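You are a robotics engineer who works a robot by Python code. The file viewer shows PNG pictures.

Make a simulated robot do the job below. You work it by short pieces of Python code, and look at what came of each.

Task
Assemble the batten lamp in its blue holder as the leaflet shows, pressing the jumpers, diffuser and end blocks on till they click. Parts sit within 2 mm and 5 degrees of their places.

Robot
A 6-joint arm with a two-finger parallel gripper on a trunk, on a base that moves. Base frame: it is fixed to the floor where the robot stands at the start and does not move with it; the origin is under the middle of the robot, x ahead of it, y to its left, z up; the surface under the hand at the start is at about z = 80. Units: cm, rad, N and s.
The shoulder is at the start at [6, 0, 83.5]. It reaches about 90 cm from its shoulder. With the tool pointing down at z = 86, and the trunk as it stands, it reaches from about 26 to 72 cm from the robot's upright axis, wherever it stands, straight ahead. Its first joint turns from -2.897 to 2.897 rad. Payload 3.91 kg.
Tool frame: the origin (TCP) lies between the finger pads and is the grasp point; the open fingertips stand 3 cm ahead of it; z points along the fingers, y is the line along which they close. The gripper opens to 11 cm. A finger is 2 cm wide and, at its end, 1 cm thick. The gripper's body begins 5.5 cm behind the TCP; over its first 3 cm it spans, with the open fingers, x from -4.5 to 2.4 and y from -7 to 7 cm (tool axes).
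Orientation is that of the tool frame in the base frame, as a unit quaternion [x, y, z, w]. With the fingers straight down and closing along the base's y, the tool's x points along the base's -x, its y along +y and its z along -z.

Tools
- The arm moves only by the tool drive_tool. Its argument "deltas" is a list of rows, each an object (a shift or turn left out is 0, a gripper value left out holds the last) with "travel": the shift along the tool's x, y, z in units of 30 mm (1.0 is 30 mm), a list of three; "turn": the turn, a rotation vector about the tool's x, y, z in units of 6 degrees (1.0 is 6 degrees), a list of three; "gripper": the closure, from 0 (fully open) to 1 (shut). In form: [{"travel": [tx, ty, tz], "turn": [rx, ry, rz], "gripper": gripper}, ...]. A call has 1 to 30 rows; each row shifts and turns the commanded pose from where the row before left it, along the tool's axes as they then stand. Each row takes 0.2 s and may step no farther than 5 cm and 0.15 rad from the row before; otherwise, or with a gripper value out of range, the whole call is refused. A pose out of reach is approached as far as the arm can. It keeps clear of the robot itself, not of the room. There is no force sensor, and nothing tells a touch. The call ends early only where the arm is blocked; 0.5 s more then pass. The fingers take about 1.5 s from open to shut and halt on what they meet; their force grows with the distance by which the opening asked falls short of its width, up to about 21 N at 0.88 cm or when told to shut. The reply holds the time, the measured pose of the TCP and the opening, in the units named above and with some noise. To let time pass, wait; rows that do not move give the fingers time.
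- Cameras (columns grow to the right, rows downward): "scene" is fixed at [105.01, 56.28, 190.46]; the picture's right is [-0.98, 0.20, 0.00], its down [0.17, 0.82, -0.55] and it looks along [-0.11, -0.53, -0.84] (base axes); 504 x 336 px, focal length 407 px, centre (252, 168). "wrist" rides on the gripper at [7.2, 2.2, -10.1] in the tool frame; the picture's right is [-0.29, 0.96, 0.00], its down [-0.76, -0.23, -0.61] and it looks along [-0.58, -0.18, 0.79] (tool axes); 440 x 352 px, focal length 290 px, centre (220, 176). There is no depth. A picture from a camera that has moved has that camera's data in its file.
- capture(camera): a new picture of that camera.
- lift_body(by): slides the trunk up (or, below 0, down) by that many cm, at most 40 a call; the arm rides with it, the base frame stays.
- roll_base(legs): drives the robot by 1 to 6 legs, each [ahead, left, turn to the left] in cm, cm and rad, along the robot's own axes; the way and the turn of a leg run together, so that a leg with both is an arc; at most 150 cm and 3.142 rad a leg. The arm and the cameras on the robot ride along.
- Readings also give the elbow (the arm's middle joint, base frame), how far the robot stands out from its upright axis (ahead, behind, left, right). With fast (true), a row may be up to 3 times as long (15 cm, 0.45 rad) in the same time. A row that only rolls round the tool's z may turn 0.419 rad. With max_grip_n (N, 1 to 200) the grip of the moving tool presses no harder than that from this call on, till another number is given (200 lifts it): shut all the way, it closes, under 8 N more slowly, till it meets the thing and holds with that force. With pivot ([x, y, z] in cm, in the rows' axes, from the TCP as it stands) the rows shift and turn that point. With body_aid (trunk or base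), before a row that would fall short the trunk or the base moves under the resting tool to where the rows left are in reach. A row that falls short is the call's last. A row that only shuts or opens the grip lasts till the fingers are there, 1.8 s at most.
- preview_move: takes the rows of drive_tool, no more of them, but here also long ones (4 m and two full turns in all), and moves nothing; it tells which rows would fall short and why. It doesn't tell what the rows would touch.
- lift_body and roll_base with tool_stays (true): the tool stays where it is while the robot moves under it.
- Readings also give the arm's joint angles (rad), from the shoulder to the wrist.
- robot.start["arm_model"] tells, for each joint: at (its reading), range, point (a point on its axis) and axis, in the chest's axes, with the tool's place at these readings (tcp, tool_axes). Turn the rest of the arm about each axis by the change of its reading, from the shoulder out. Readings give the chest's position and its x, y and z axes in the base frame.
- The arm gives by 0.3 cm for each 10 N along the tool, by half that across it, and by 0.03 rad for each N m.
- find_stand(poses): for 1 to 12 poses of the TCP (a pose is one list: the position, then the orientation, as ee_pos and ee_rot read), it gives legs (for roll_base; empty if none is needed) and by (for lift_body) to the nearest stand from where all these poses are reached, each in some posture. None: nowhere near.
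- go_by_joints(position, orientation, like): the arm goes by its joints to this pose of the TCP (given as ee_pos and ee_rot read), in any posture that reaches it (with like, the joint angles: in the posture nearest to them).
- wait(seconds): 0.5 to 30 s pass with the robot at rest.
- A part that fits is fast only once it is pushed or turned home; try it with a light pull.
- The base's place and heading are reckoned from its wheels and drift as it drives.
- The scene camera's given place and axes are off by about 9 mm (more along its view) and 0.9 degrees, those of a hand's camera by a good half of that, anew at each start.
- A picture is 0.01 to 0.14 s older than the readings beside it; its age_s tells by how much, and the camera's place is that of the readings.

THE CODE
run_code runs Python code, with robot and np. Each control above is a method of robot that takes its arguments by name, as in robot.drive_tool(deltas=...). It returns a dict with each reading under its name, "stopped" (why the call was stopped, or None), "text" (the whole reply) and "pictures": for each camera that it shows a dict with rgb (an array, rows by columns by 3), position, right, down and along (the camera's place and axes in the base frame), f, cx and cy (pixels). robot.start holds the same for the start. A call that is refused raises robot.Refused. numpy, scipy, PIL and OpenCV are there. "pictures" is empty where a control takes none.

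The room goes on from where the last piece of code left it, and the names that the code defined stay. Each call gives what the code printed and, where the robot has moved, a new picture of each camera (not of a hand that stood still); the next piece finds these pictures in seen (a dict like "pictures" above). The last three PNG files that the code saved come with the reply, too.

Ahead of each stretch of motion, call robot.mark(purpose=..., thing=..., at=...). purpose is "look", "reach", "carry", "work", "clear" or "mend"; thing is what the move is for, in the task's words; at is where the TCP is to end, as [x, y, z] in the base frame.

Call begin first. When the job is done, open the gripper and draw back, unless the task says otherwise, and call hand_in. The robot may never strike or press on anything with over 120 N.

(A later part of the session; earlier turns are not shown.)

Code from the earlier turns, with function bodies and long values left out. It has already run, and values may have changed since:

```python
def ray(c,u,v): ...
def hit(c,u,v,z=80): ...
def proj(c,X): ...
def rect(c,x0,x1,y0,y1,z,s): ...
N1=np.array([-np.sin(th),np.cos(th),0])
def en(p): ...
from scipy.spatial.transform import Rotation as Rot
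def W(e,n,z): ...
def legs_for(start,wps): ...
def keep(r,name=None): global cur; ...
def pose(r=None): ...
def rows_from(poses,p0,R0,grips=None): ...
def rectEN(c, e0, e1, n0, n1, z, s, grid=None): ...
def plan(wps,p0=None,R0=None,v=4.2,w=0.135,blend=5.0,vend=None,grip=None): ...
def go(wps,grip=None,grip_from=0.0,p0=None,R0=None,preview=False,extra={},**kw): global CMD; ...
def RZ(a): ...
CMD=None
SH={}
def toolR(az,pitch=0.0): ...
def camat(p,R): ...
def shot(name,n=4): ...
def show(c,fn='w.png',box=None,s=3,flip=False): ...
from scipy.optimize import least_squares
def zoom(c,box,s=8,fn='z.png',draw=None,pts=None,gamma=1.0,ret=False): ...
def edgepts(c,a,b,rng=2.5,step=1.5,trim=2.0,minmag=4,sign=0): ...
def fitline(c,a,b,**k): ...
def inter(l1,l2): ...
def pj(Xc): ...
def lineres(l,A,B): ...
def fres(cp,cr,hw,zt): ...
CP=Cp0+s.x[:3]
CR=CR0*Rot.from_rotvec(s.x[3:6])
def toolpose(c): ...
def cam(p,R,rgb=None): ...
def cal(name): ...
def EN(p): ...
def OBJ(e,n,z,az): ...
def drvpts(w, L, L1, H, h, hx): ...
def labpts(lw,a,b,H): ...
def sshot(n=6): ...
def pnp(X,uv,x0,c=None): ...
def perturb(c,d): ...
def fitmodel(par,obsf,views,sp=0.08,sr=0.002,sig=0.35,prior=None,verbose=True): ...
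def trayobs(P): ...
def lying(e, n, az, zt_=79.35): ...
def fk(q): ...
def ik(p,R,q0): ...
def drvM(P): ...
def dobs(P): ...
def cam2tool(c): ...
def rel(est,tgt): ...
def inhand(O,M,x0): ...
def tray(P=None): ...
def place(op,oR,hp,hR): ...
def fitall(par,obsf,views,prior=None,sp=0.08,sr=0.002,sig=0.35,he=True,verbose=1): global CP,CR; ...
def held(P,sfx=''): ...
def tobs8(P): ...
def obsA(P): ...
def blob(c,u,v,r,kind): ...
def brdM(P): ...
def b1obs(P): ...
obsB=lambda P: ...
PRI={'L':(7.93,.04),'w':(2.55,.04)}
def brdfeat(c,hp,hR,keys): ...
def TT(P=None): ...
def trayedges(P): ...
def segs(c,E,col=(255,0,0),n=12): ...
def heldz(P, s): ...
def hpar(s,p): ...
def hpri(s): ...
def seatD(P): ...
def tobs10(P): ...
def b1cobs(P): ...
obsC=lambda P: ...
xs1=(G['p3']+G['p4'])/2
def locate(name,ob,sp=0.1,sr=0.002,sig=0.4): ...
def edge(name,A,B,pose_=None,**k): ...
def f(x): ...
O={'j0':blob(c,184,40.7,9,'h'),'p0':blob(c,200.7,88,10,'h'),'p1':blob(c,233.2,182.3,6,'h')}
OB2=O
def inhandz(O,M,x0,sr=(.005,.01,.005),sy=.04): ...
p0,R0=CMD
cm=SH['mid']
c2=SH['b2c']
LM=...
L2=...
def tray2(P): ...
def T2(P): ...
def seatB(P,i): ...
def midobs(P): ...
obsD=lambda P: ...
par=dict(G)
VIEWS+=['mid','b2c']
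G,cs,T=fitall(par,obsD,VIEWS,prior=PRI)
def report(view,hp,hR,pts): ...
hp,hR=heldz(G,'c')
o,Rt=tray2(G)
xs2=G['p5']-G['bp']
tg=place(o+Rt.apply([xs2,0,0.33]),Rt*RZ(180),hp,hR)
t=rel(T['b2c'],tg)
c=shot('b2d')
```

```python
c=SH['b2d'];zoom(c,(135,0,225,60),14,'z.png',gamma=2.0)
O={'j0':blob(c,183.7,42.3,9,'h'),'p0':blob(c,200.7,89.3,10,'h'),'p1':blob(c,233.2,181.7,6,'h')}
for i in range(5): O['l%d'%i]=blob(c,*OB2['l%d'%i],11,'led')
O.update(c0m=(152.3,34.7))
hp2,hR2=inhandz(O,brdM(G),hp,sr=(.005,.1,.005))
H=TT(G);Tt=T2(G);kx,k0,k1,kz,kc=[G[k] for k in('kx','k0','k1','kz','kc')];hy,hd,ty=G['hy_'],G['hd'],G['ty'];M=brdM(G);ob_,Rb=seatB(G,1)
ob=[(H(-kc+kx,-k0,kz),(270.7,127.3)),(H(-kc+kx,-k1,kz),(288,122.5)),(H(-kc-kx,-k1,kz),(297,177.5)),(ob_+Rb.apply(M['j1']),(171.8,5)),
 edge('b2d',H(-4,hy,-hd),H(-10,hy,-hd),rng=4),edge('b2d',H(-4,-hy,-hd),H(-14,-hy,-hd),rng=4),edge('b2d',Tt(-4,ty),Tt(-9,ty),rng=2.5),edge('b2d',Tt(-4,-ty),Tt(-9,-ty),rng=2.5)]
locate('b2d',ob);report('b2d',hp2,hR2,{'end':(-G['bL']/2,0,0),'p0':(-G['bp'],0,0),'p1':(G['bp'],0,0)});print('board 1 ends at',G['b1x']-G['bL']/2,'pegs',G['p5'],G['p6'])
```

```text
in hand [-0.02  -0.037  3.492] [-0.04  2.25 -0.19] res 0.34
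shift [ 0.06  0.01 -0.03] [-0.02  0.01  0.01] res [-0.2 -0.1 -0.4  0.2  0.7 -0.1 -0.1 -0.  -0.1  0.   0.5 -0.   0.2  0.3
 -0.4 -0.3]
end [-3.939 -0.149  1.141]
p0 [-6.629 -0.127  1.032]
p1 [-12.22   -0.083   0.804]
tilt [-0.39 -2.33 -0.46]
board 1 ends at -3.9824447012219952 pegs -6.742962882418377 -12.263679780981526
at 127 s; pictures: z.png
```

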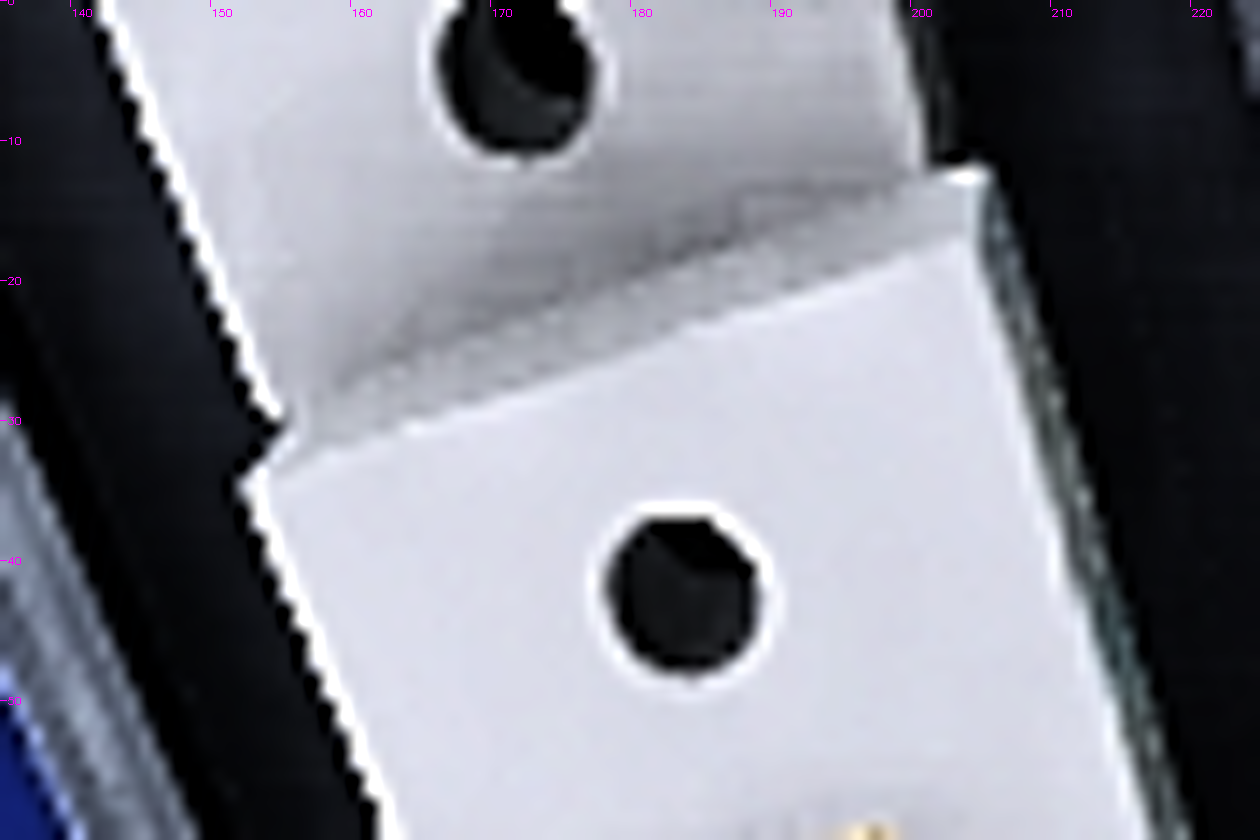

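```python
for v in T:
    if SH[v].get('cmd') is not None:
        print(v,EN(T[v][0]-SH[v]['cmd'][0]).round(2),EN(np.degrees((T[v][1]*SH[v]['cmd'][1].inv()).as_rotvec())).round(2),'read',EN(SH[v]['tcp'][0]-T[v][0]).round(2),EN(T[v][0]).round(1))
```

```text
drv1 [-0.04 -0.18  0.24] [ 0.13 -0.19  0.27] read [0.05 0.12 0.02] [61.3 62.1 92.2]
drv2 [-0.06 -0.25  0.3 ] [ 0.16 -0.01  0.35] read [ 0.04  0.04 -0.06] [61.5 62.1 84.3]
drv5 [-0.11  0.01 -0.19] [ 0.37 -0.12  0.1 ] read [ 0.01 -0.07  0.07] [58.5 66.2 86.4]
drv4 [-0.04  0.08  0.13] [-0.06 -0.16 -0.16] read [0.01 0.03 0.03] [113.5  73.4  90.6]
drv8 [-0.01  0.02  0.29] [0.03 0.11 0.19] read [0.12 0.08 0.05] [112.   75.3  87.4]
b1a [-0.13  0.17  0.25] [ 0.16 -0.39  0.51] read [-0.01  0.02  0.02] [118.3  65.2  89.8]
drv10 [-0.09 -0.08  0.22] [ 0.27  0.03 -0.04] read [ 0.15  0.07 -0.03] [111.9  75.3  84.6]
b1c [-0.06 -0.06  0.12] [0.24 0.02 0.04] read [ 0.04  0.04 -0.17] [102.4  77.2  87.2]
mid [-0.15  0.04 -0.09] [-0.13 -0.01 -0.01] read [-0.04  0.08  0.09] [93.8 81.  91.9]
b2c [-0.22 -0.08  0.03] [0.12 0.11 0.22] read [-0.09  0.03 -0.01] [91.1 77.4 87.3]
b2d [-0.14 -0.16  0.61] [-0.25 -0.23 -0.27] read [-0.02 -0.   -0.05] [91.4 77.5 86. ]
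at 127 s; pictures: none, as the robot has not moved
```

```python
hp,hR=hp2,hR2
tg=place(o+Rt.apply([xs2-0.03,0,1.2]),Rt*RZ(180),hp,hR)
t=(tg[0]-W(-0.17,-0.11,0.05),tg[1])
robot.mark(purpose='mend',thing='LED board 2',at=[float(v) for v in tg[0]])
go([(np.array([CMD[0][0],CMD[0][1],t[0][2]]),CMD[1]),t],v=0.6,blend=0.2,grip=1.0)
c=shot('b2e');zoom(c,(70,0,330,220),5,'z.png',gamma=.7);zoom(c,(135,0,225,60),14,'z2.png',gamma=2.0)
print({k:(blob(c,*O[k],11,'led')-O[k]).round(2) for k in ('l0','l1','l2','l3','l4')})
```

```text
t 128.0 rows 4 at [91.37 77.61 86.26] err [-0.15  0.09  0.08] [ 0.04 -0.02 -0.1 ] gap 2.13 q [0.175, 0.429, 0.0, 1.803, -0.051, 0.904, 1.431]
cam in tool [  7.27   2.26 -10.15] [-0.5824 -0.1754  0.7937]
{'l0': array([0.03, 0.15]), 'l1': array([0.01, 0.15]), 'l2': array([0.05, 0.12]), 'l3': array([-0.01,  0.07]), 'l4': array([-0.02, -0.01])}
at 128 s; pictures: scene, wrist, z.png, z2.png
```

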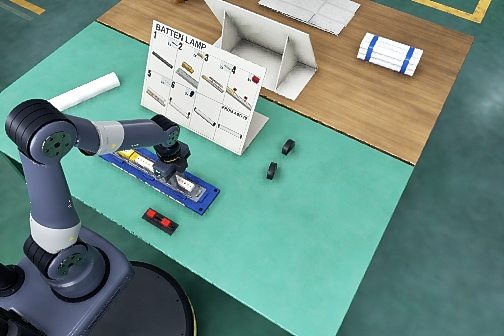

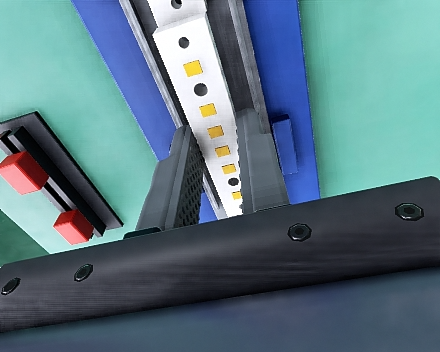

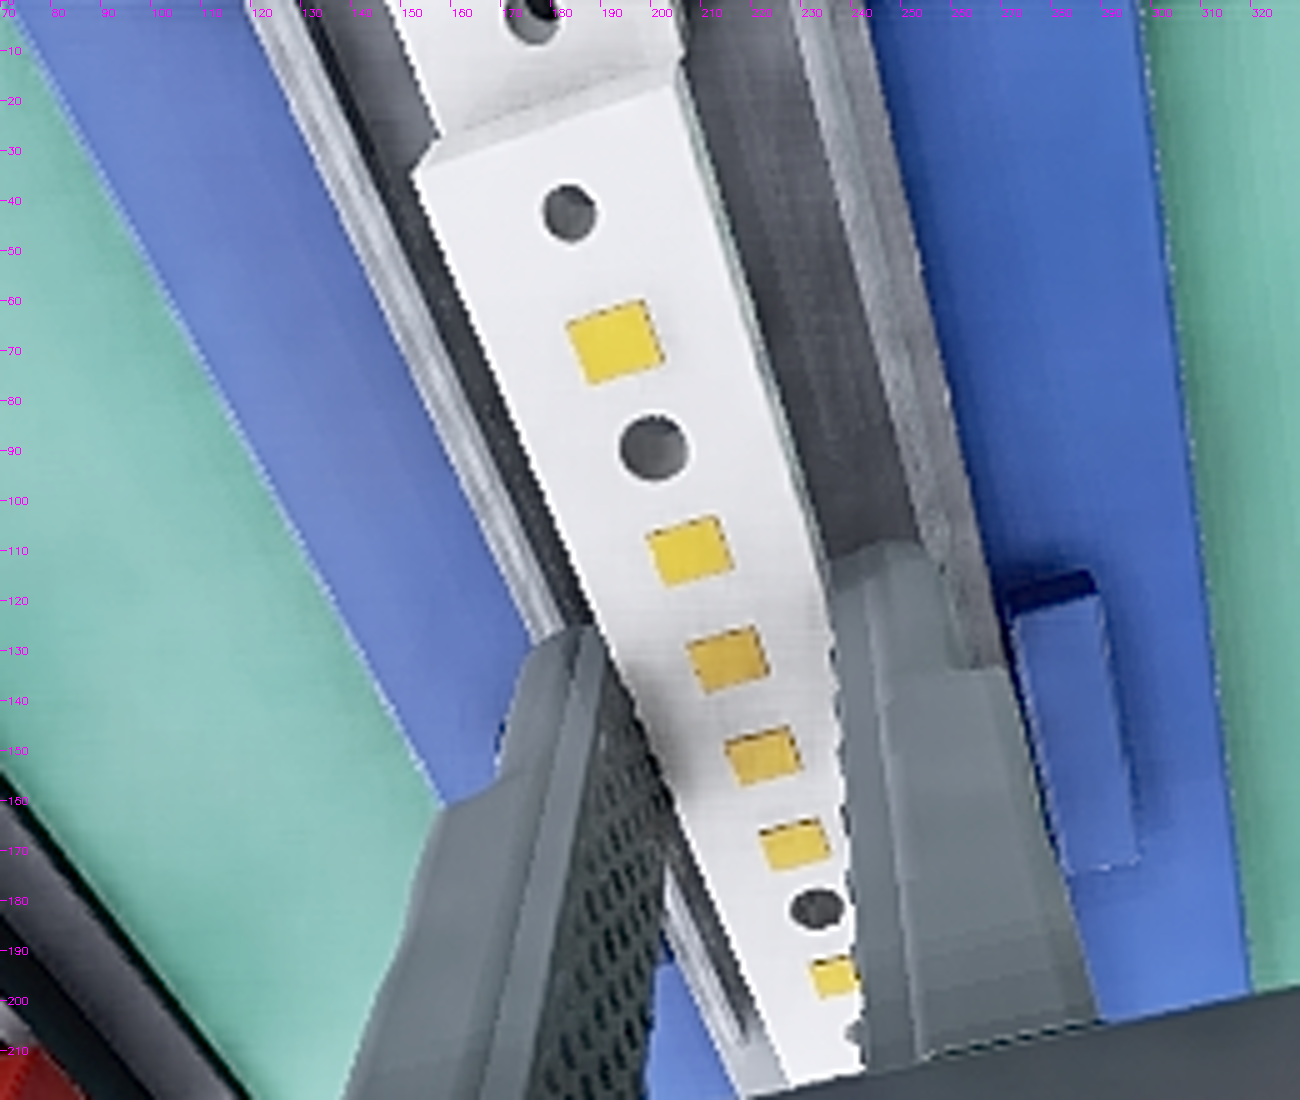

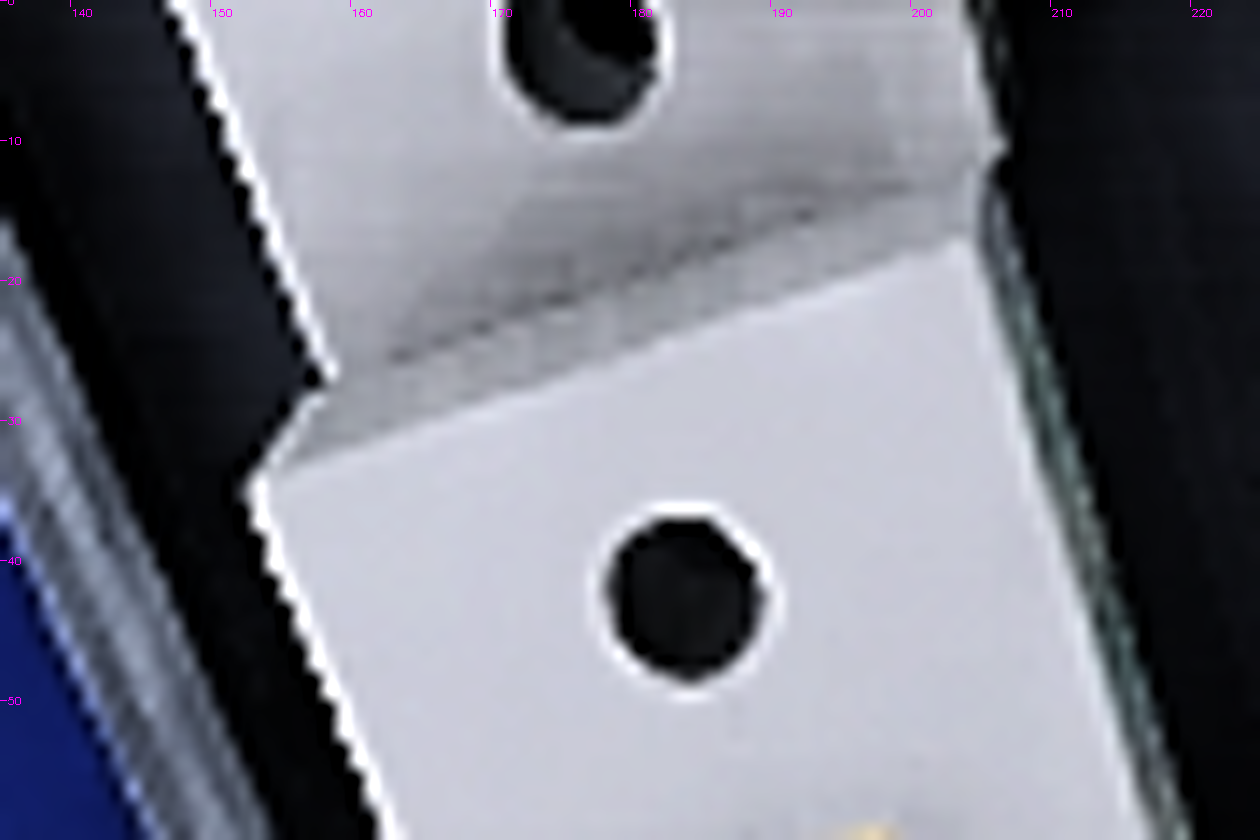

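```python
ob=[(H(-kc+kx,-k0,kz),(273,123.3)),(H(-kc+kx,-k1,kz),(289.7,118.7)),(H(-kc-kx,-k1,kz),(298,172)),(ob_+Rb.apply(M['j1']),(176.3,2.8)),(ob_+Rb.apply(M['c1p']),(207,11)),
 edge('b2e',H(-4,hy,-hd),H(-10,hy,-hd),rng=4),edge('b2e',H(-4,-hy,-hd),H(-14,-hy,-hd),rng=4),edge('b2e',Tt(-4,ty),Tt(-9,ty),rng=2.5),edge('b2e',Tt(-4,-ty),Tt(-9,-ty),rng=2.5)]
O={k:blob(c,*O[k],11,'led') if k[0]=='l' else (blob(c,*O[k],9 if k!='p1' else 6,'h') if k[0] in 'jp' else O[k]) for k in O}
hp,hR=inhandz(O,brdM(G),hp,sr=(.005,.1,.005))
locate('b2e',ob);report('b2e',hp,hR,{'end':(-G['bL']/2,0,0),'p0':(-G['bp'],0,0),'p1':(G['bp'],0,0)});print('board 1 ends at',G['b1x']-G['bL']/2,'pegs',G['p5'],G['p6'])
```

```text
in hand [-0.016 -0.037  3.484] [-0.04  2.43 -0.14] res 0.37
shift [ 0.11  0.02 -0.03] [-0.01 -0.07 -0.08] res [-0.4 -0.2 -0.2 -0.   0.5 -0.1  0.1 -0.   0.   0.1 -0.3 -0.2  1.  -0.7
  0.2  0.2 -0.1 -0.1]
end [-3.942  0.045  1.252]
p0 [-6.635  0.055  1.242]
p1 [-12.23    0.075   1.221]
tilt [ 0.09 -0.21 -0.21]
board 1 ends at -3.9824447012219952 pegs -6.742962882418377 -12.263679780981526
at 128 s; pictures: none, as the robot has not moved
```

```python
p0,R0=CMD;p1=p0+Rt.apply([-0.2,-0.04,0])
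robot.mark(purpose='carry',thing='LED board 2',at=[float(v) for v in p1-np.array([0,0,0.9])])
go([(p1,R0,0.15),(p1-np.array([0,0,0.88]),R0,0.3)],blend=0.02,grip=1.0)
c=shot('b2f');zoom(c,(70,0,330,220),5,'z.png',gamma=.7)
print({k:(blob(c,*O[k],11,'led')-O[k]).round(2) for k in ('l0','l1','l2','l3','l4')})
```

```text
t 129.4 rows 6 at [91.34 77.51 85.26] err [-0.07 -0.07 -0.04] [ 0.1  -0.17 -0.11] gap 2.13 q [0.18, 0.454, 0.0, 1.806, -0.049, 0.88, 1.424]
cam in tool [  7.1    2.24 -10.29] [-0.5805 -0.1753  0.7952]
{'l0': array([-0.02, -0.01]), 'l1': array([ 0.01, -0.01]), 'l2': array([0.06, 0.04]), 'l3': array([-0.02, -0.05]), 'l4': array([0.01, 0.02])}
at 129 s; pictures: scene, wrist, z.png
```

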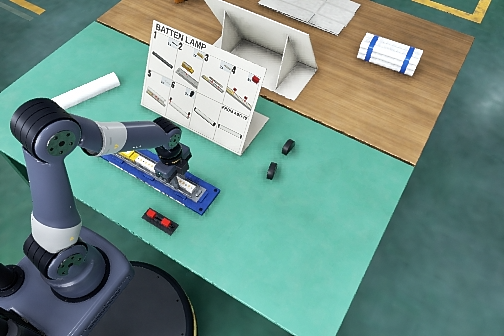

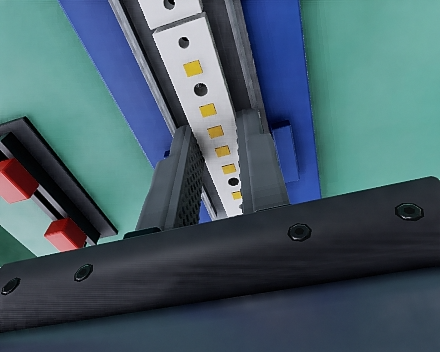

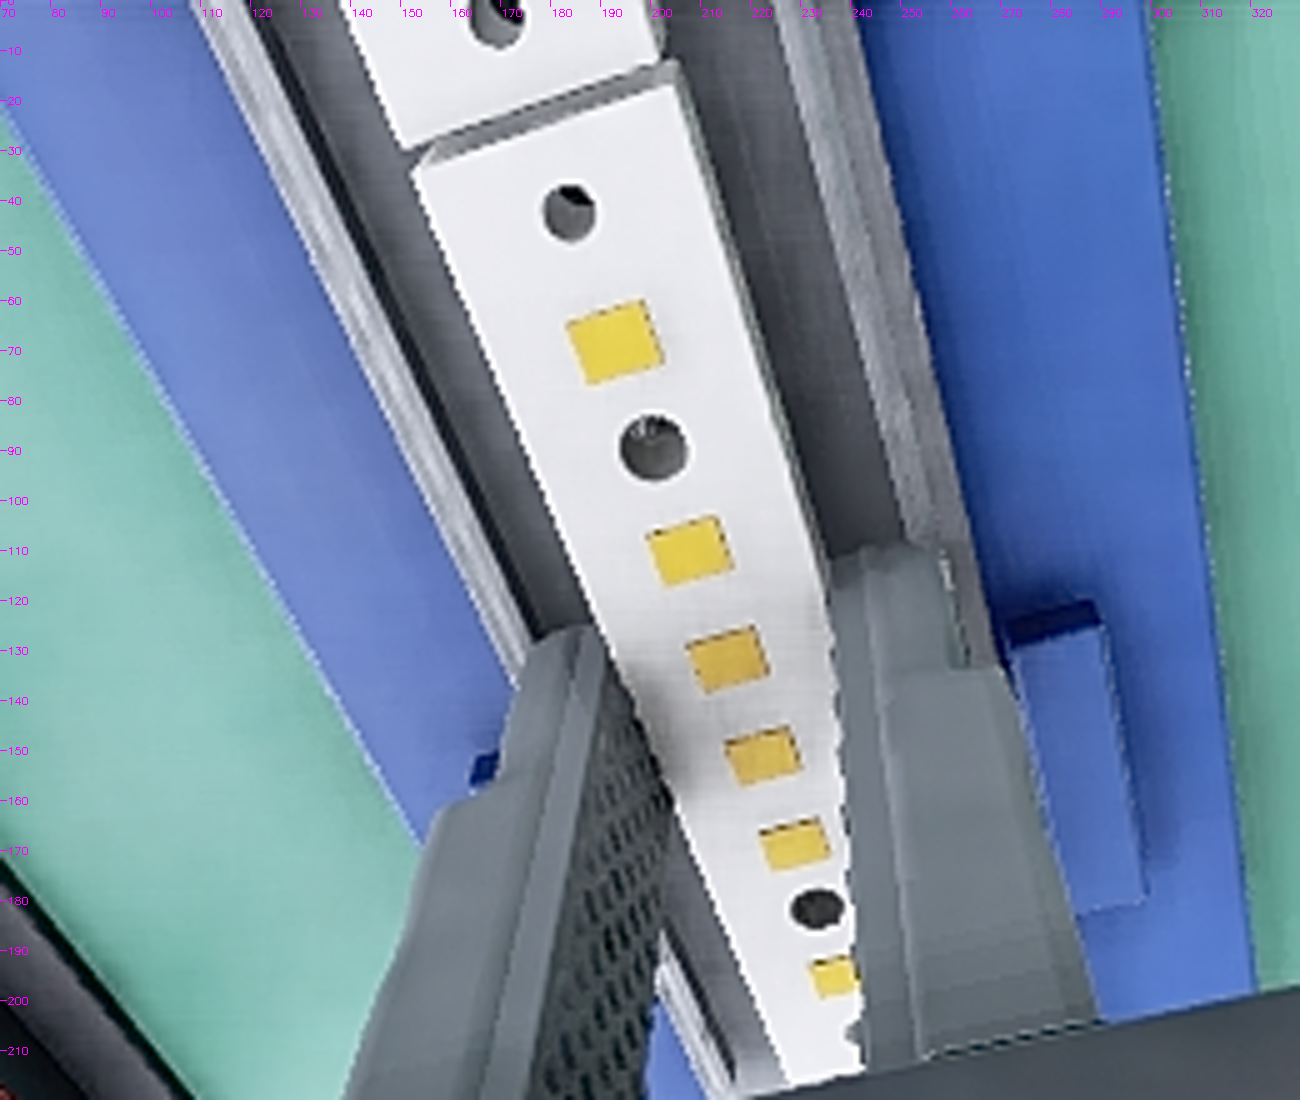

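```python
robot.mark(purpose='clear',thing='LED board 2',at=[float(v) for v in CMD[0]+np.array([0,0,5])])
r=keep(robot.drive_tool(deltas=[{'gripper':1-2.9/11}]));print(r['finger_gap'],EN(np.array(r['ee_pos'])))
c=shot('b2g');zoom(c,(70,0,330,220),5,'z.png',gamma=.7)
zoom(SH['b2c'],(0,95,135,245),8,'z2.png',gamma=.7);zoom(SH['mid'],(75,85,195,215),8,'z3.png',gamma=.7)
```

```text
2.91 [91.16913515 77.36682297 85.37      ]
cam in tool [  7.23   2.15 -10.17] [-0.5823 -0.1752  0.7939]
at 130 s; pictures: scene, wrist, z.png, z2.png, z3.png
```

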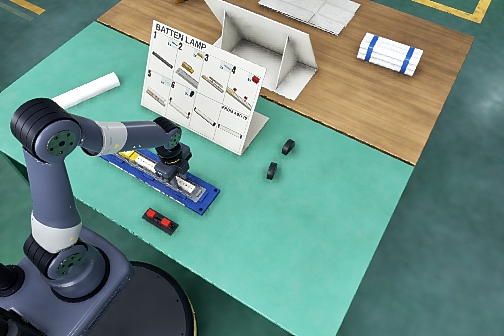

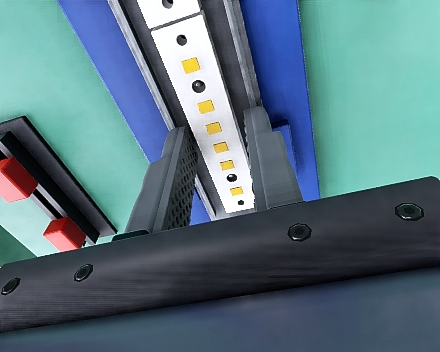

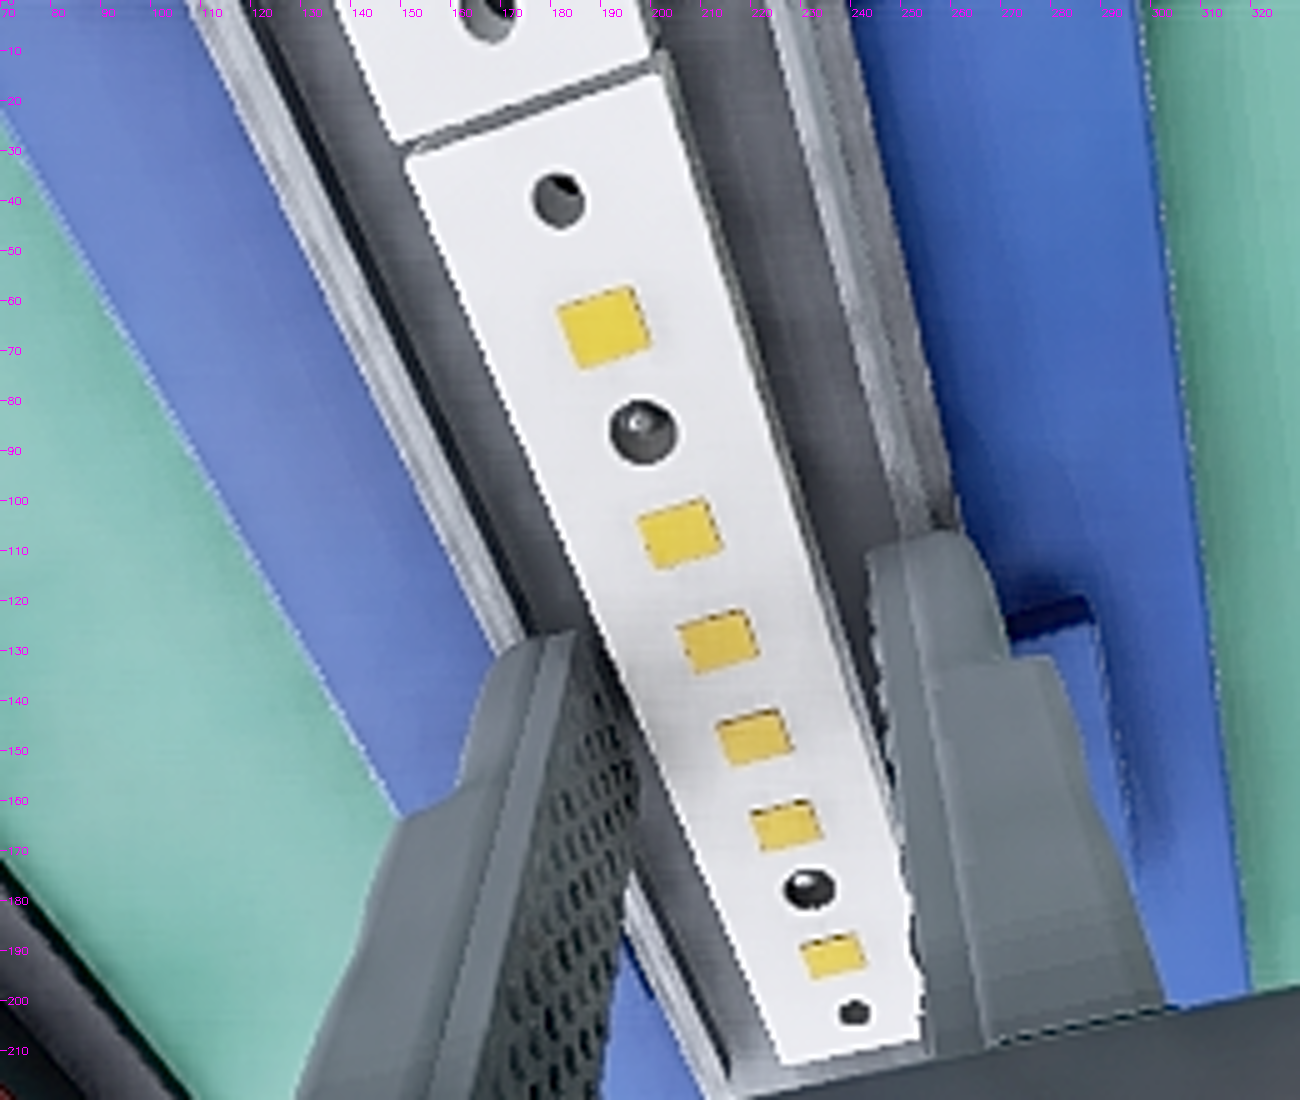

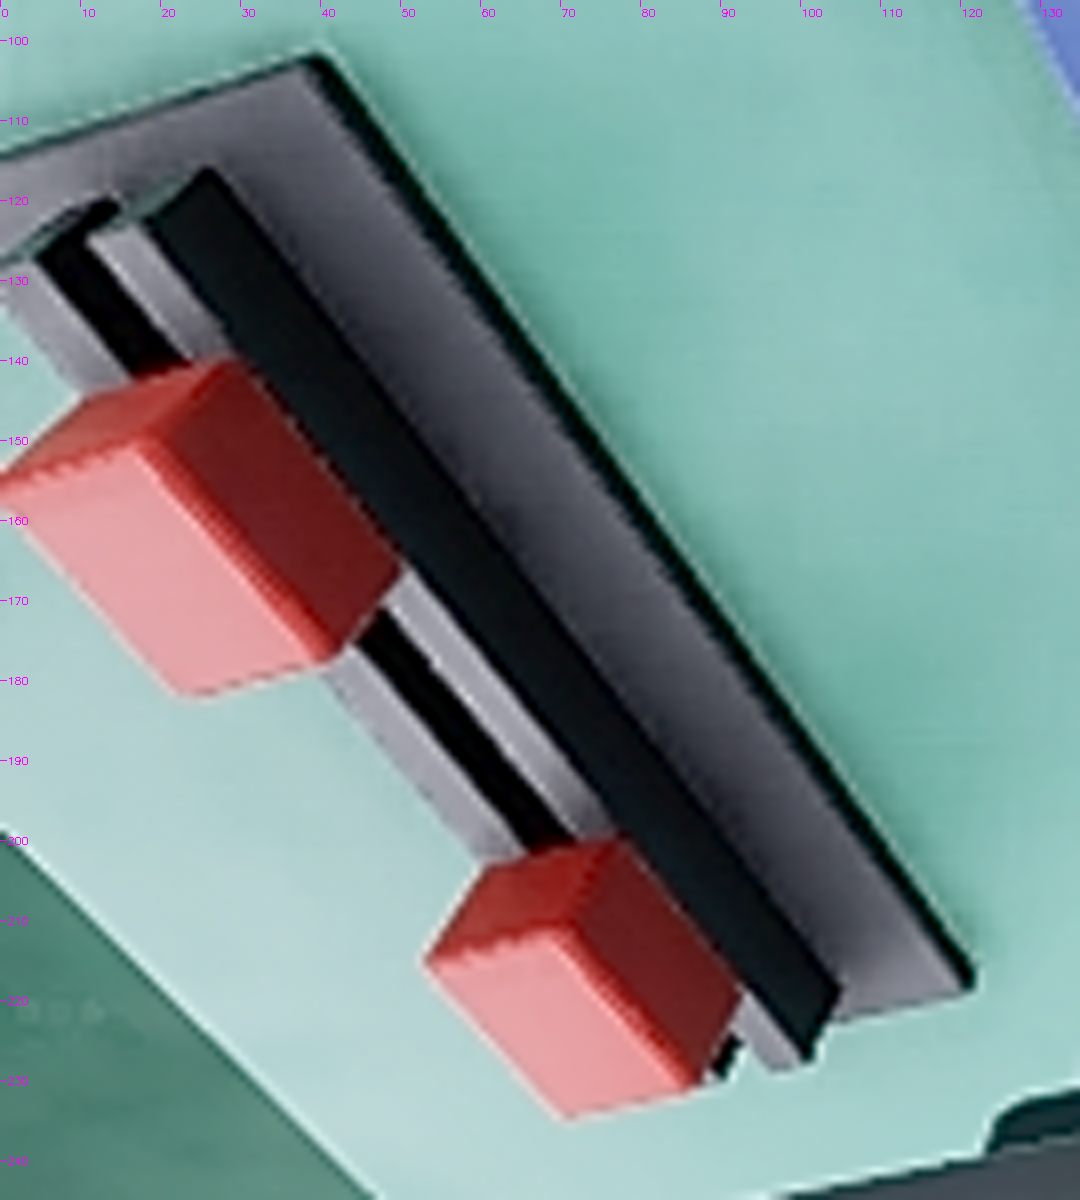

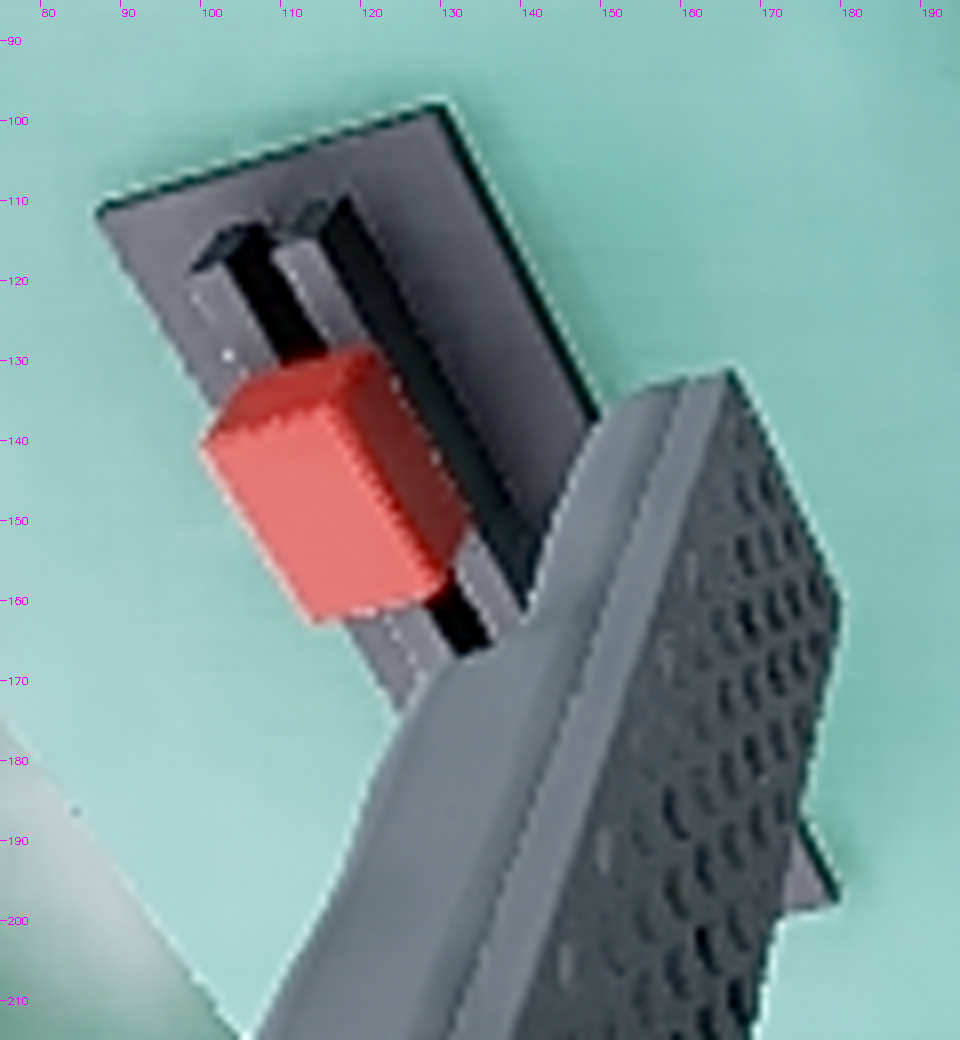

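```python
def jM(P):
    L,w,H=P['jL'],P['jw'],P['jH'];M={}
    for a,x in (('0',-L/2),('1',L/2)):
        for b,y in (('m',-w/2),('p',w/2)): M['t'+a+b]=(x,y,H);M['b'+a+b]=(x,y,0)
    return M
J={('b2c',1):dict(b0m=(10.5,144.5),b0p=(29,139.3),t0p=(17.3,149.5),t1m=(23,182.5),t1p=(41.5,177.7),b1p=(50.5,165.5)),
   ('b2c',2):dict(b0m=(60.3,203.3),b0p=(77.5,199),t0m=(52.8,215),t0p=(70,210.5),t1m=(70.5,235.3),t1p=(87.5,230.5),b1p=(92.7,219)),
   ('mid',1):dict(b0m=(105.8,132),b0p=(121.5,127.8),t0m=(99.7,140.3),t0p=(116.5,135.5),t1m=(114,163.3),t1p=(130.5,159),b1p=(134.3,150))}
ks=['jL','jw','jH','z','e1','n1','e2','n2','a']
def f(x):
    P=dict(zip(ks,x));M=jM(P);res=[]
    for (v,i),O in J.items():
        o,R=OBJ(P['e%d'%i],P['n%d'%i],P['z'],P['a']);res+=[proj(cs[v],o+R.apply(M[k]))-q for k,q in O.items()]
    return np.concatenate(res)
s=least_squares(f,[2.3,1.5,1.5,81,91,90,86,90,180]);JP=dict(zip(ks,s.x));print({k:round(v,2) for k,v in JP.items()},s.fun.round(1))
p0,R0=CMD
robot.mark(purpose='reach',thing='jumper 1',at=[float(v) for v in W(JP['e1'],JP['n1'],JP['z']+3.4)])
pa=W(JP['e1']+0.3,JP['n1'],JP['z']+6.5)
wps=[(p0+np.array([0,0,4.2]),R0,2.5),(pa+np.array([0,0,1.5])-N1*2,toolR(JP['a'])),(pa,toolR(JP['a']),2)]
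go(wps,preview=True)
```

```text
{'jL': np.float64(2.2), 'jw': np.float64(1.45), 'jH': np.float64(1.27), 'z': np.float64(81.47), 'e1': np.float64(91.66), 'n1': np.float64(90.35), 'e2': np.float64(86.31), 'n2': np.float64(90.35), 'a': np.float64(180.11)} [-0.2 -0.2 -0.1 -0.6  0.3 -0.1 -0.3 -0.4 -0.2 -0.5  0.2  0.3  0.2 -0.4
 -0.3 -0.1 -0.2  0.  -0.1  0.4  0.2 -0.5 -0.3  0.7  0.6 -0.1 -0.4  0.6
 -0.   0.2  0.3  0.3  0.2  0.3  0.4 -0.1 -0.1 -0.  -0.   0.6]
7 every row is in reach
at 130 s; pictures: scene, wrist
```

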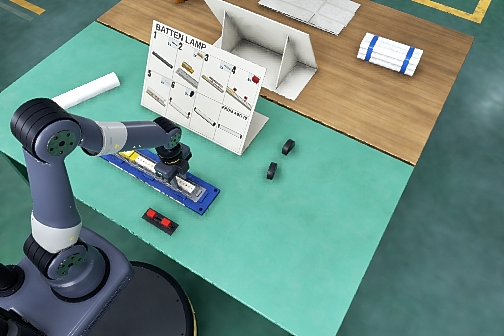

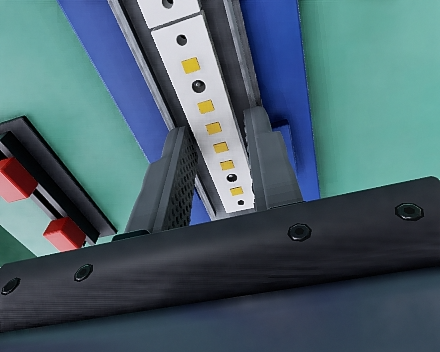

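```python
pg=W(JP['e1'],JP['n1'],JP['z']+3.42)-W(-0.1,-0.03,0.0)
wps=[(p0+np.array([0,0,4.2]),R0,2.5),(pg+np.array([0,0,4.5]),toolR(JP['a'])),(pg,toolR(JP['a']),1.5)]
robot.mark(purpose='reach',thing='jumper 1',at=[float(v) for v in pg])
go(wps,blend=2.5)
c=shot('j1a');zoom(c,(140,60,300,230),6,'z.png',gamma=.8)
```

```text
t 132.3 rows 9 at [91.58 90.31 85.  ] err [-0.17  0.08  0.11] [ 0.13 -0.3   0.12] gap 2.91 q [0.295, 0.188, 0.0, 2.19, 0.002, 0.764, 1.264]
cam in tool [  7.16   2.28 -10.  ] [-0.5822 -0.1742  0.7941]
at 132 s; pictures: scene, wrist, z.png
```

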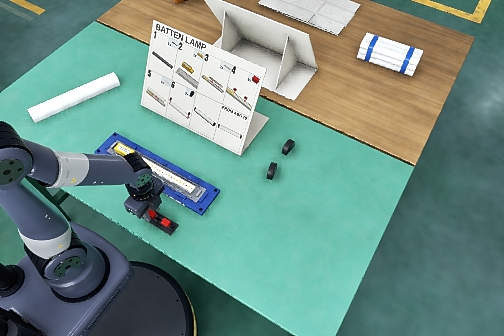

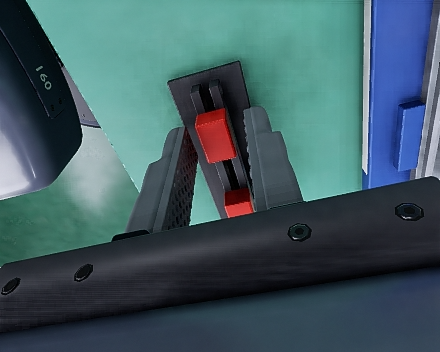

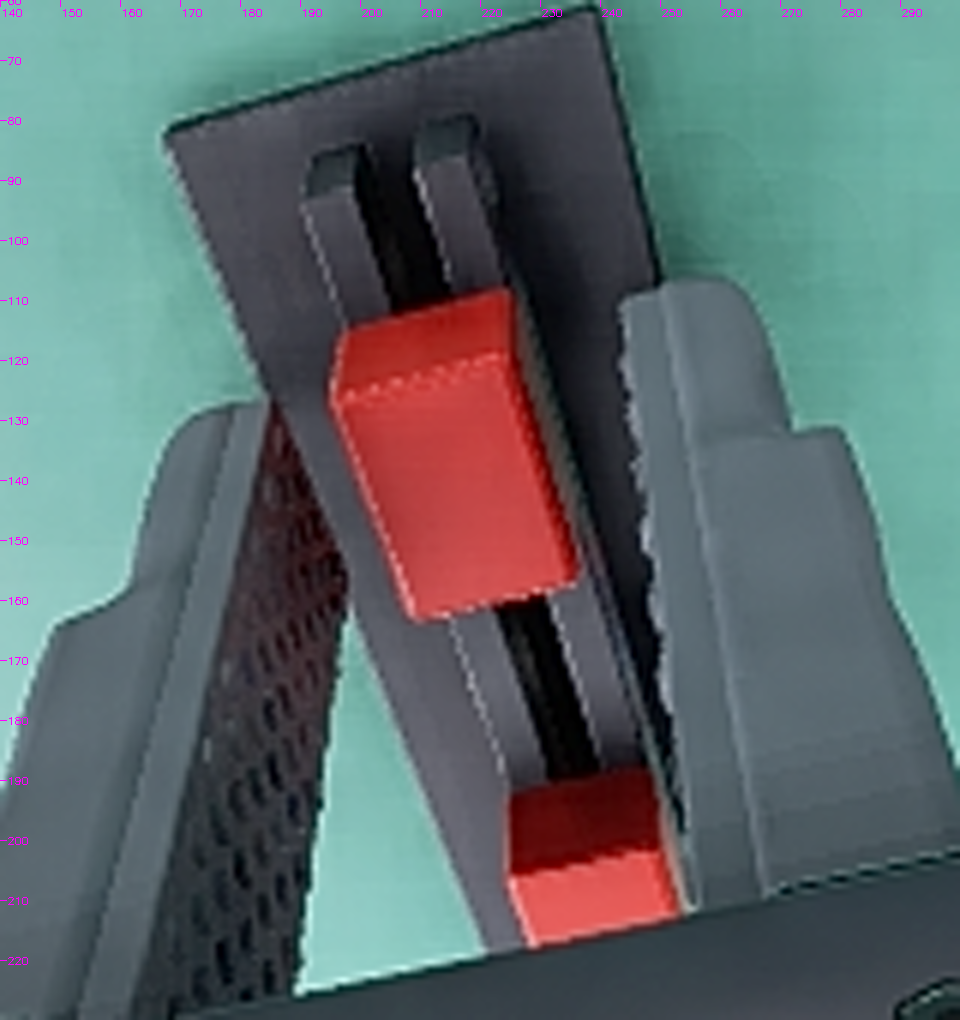

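```python
r=keep(robot.drive_tool(deltas=[{'gripper':1.0}]));print(r['finger_gap'])
o,Rt=tray2(G);zb=G['bH']
xjA=((G['dx']-G['hx'])+(G['b1x']+G['bj']))/2;print('sockets',G['dx']-G['hx'],G['b1x']+G['bj'])
pt=o+Rt.apply([xjA,0,zb+2.0+3.45])-W(-0.08,-0.03,0.1);Rj=toolR(180+G['az']+G['sa'])
p0,R0=CMD
robot.mark(purpose='carry',thing='jumper 1',at=[float(v) for v in pt-np.array([0,0,2.0])])
go([(p0+np.array([0,0,4.6]),R0,1.8),(pt+np.array([0,0,1.5]),Rj,3.5),(pt,Rj,1.5)],blend=2.0,grip=1.0)
c=shot('j1b');zoom(c,(130,0,310,220),5,'z.png',gamma=.8);zoom(c,(180,85,260,175),12,'z2.png',gamma=.8)
```

```text
1.47
sockets 7.786493143979397 6.35503458870553
t 135.9 rows 11 at [107.85  77.41  88.08] err [-0.13 -0.01  0.09] [-0.   -0.    0.22] gap 1.47 q [-0.243, 0.41, 0.0, 1.763, 0.0, 0.967, 1.81]
cam in tool [  7.02   2.31 -10.09] [-0.5836 -0.1754  0.793 ]
at 136 s; pictures: scene, wrist, z.png, z2.png
```

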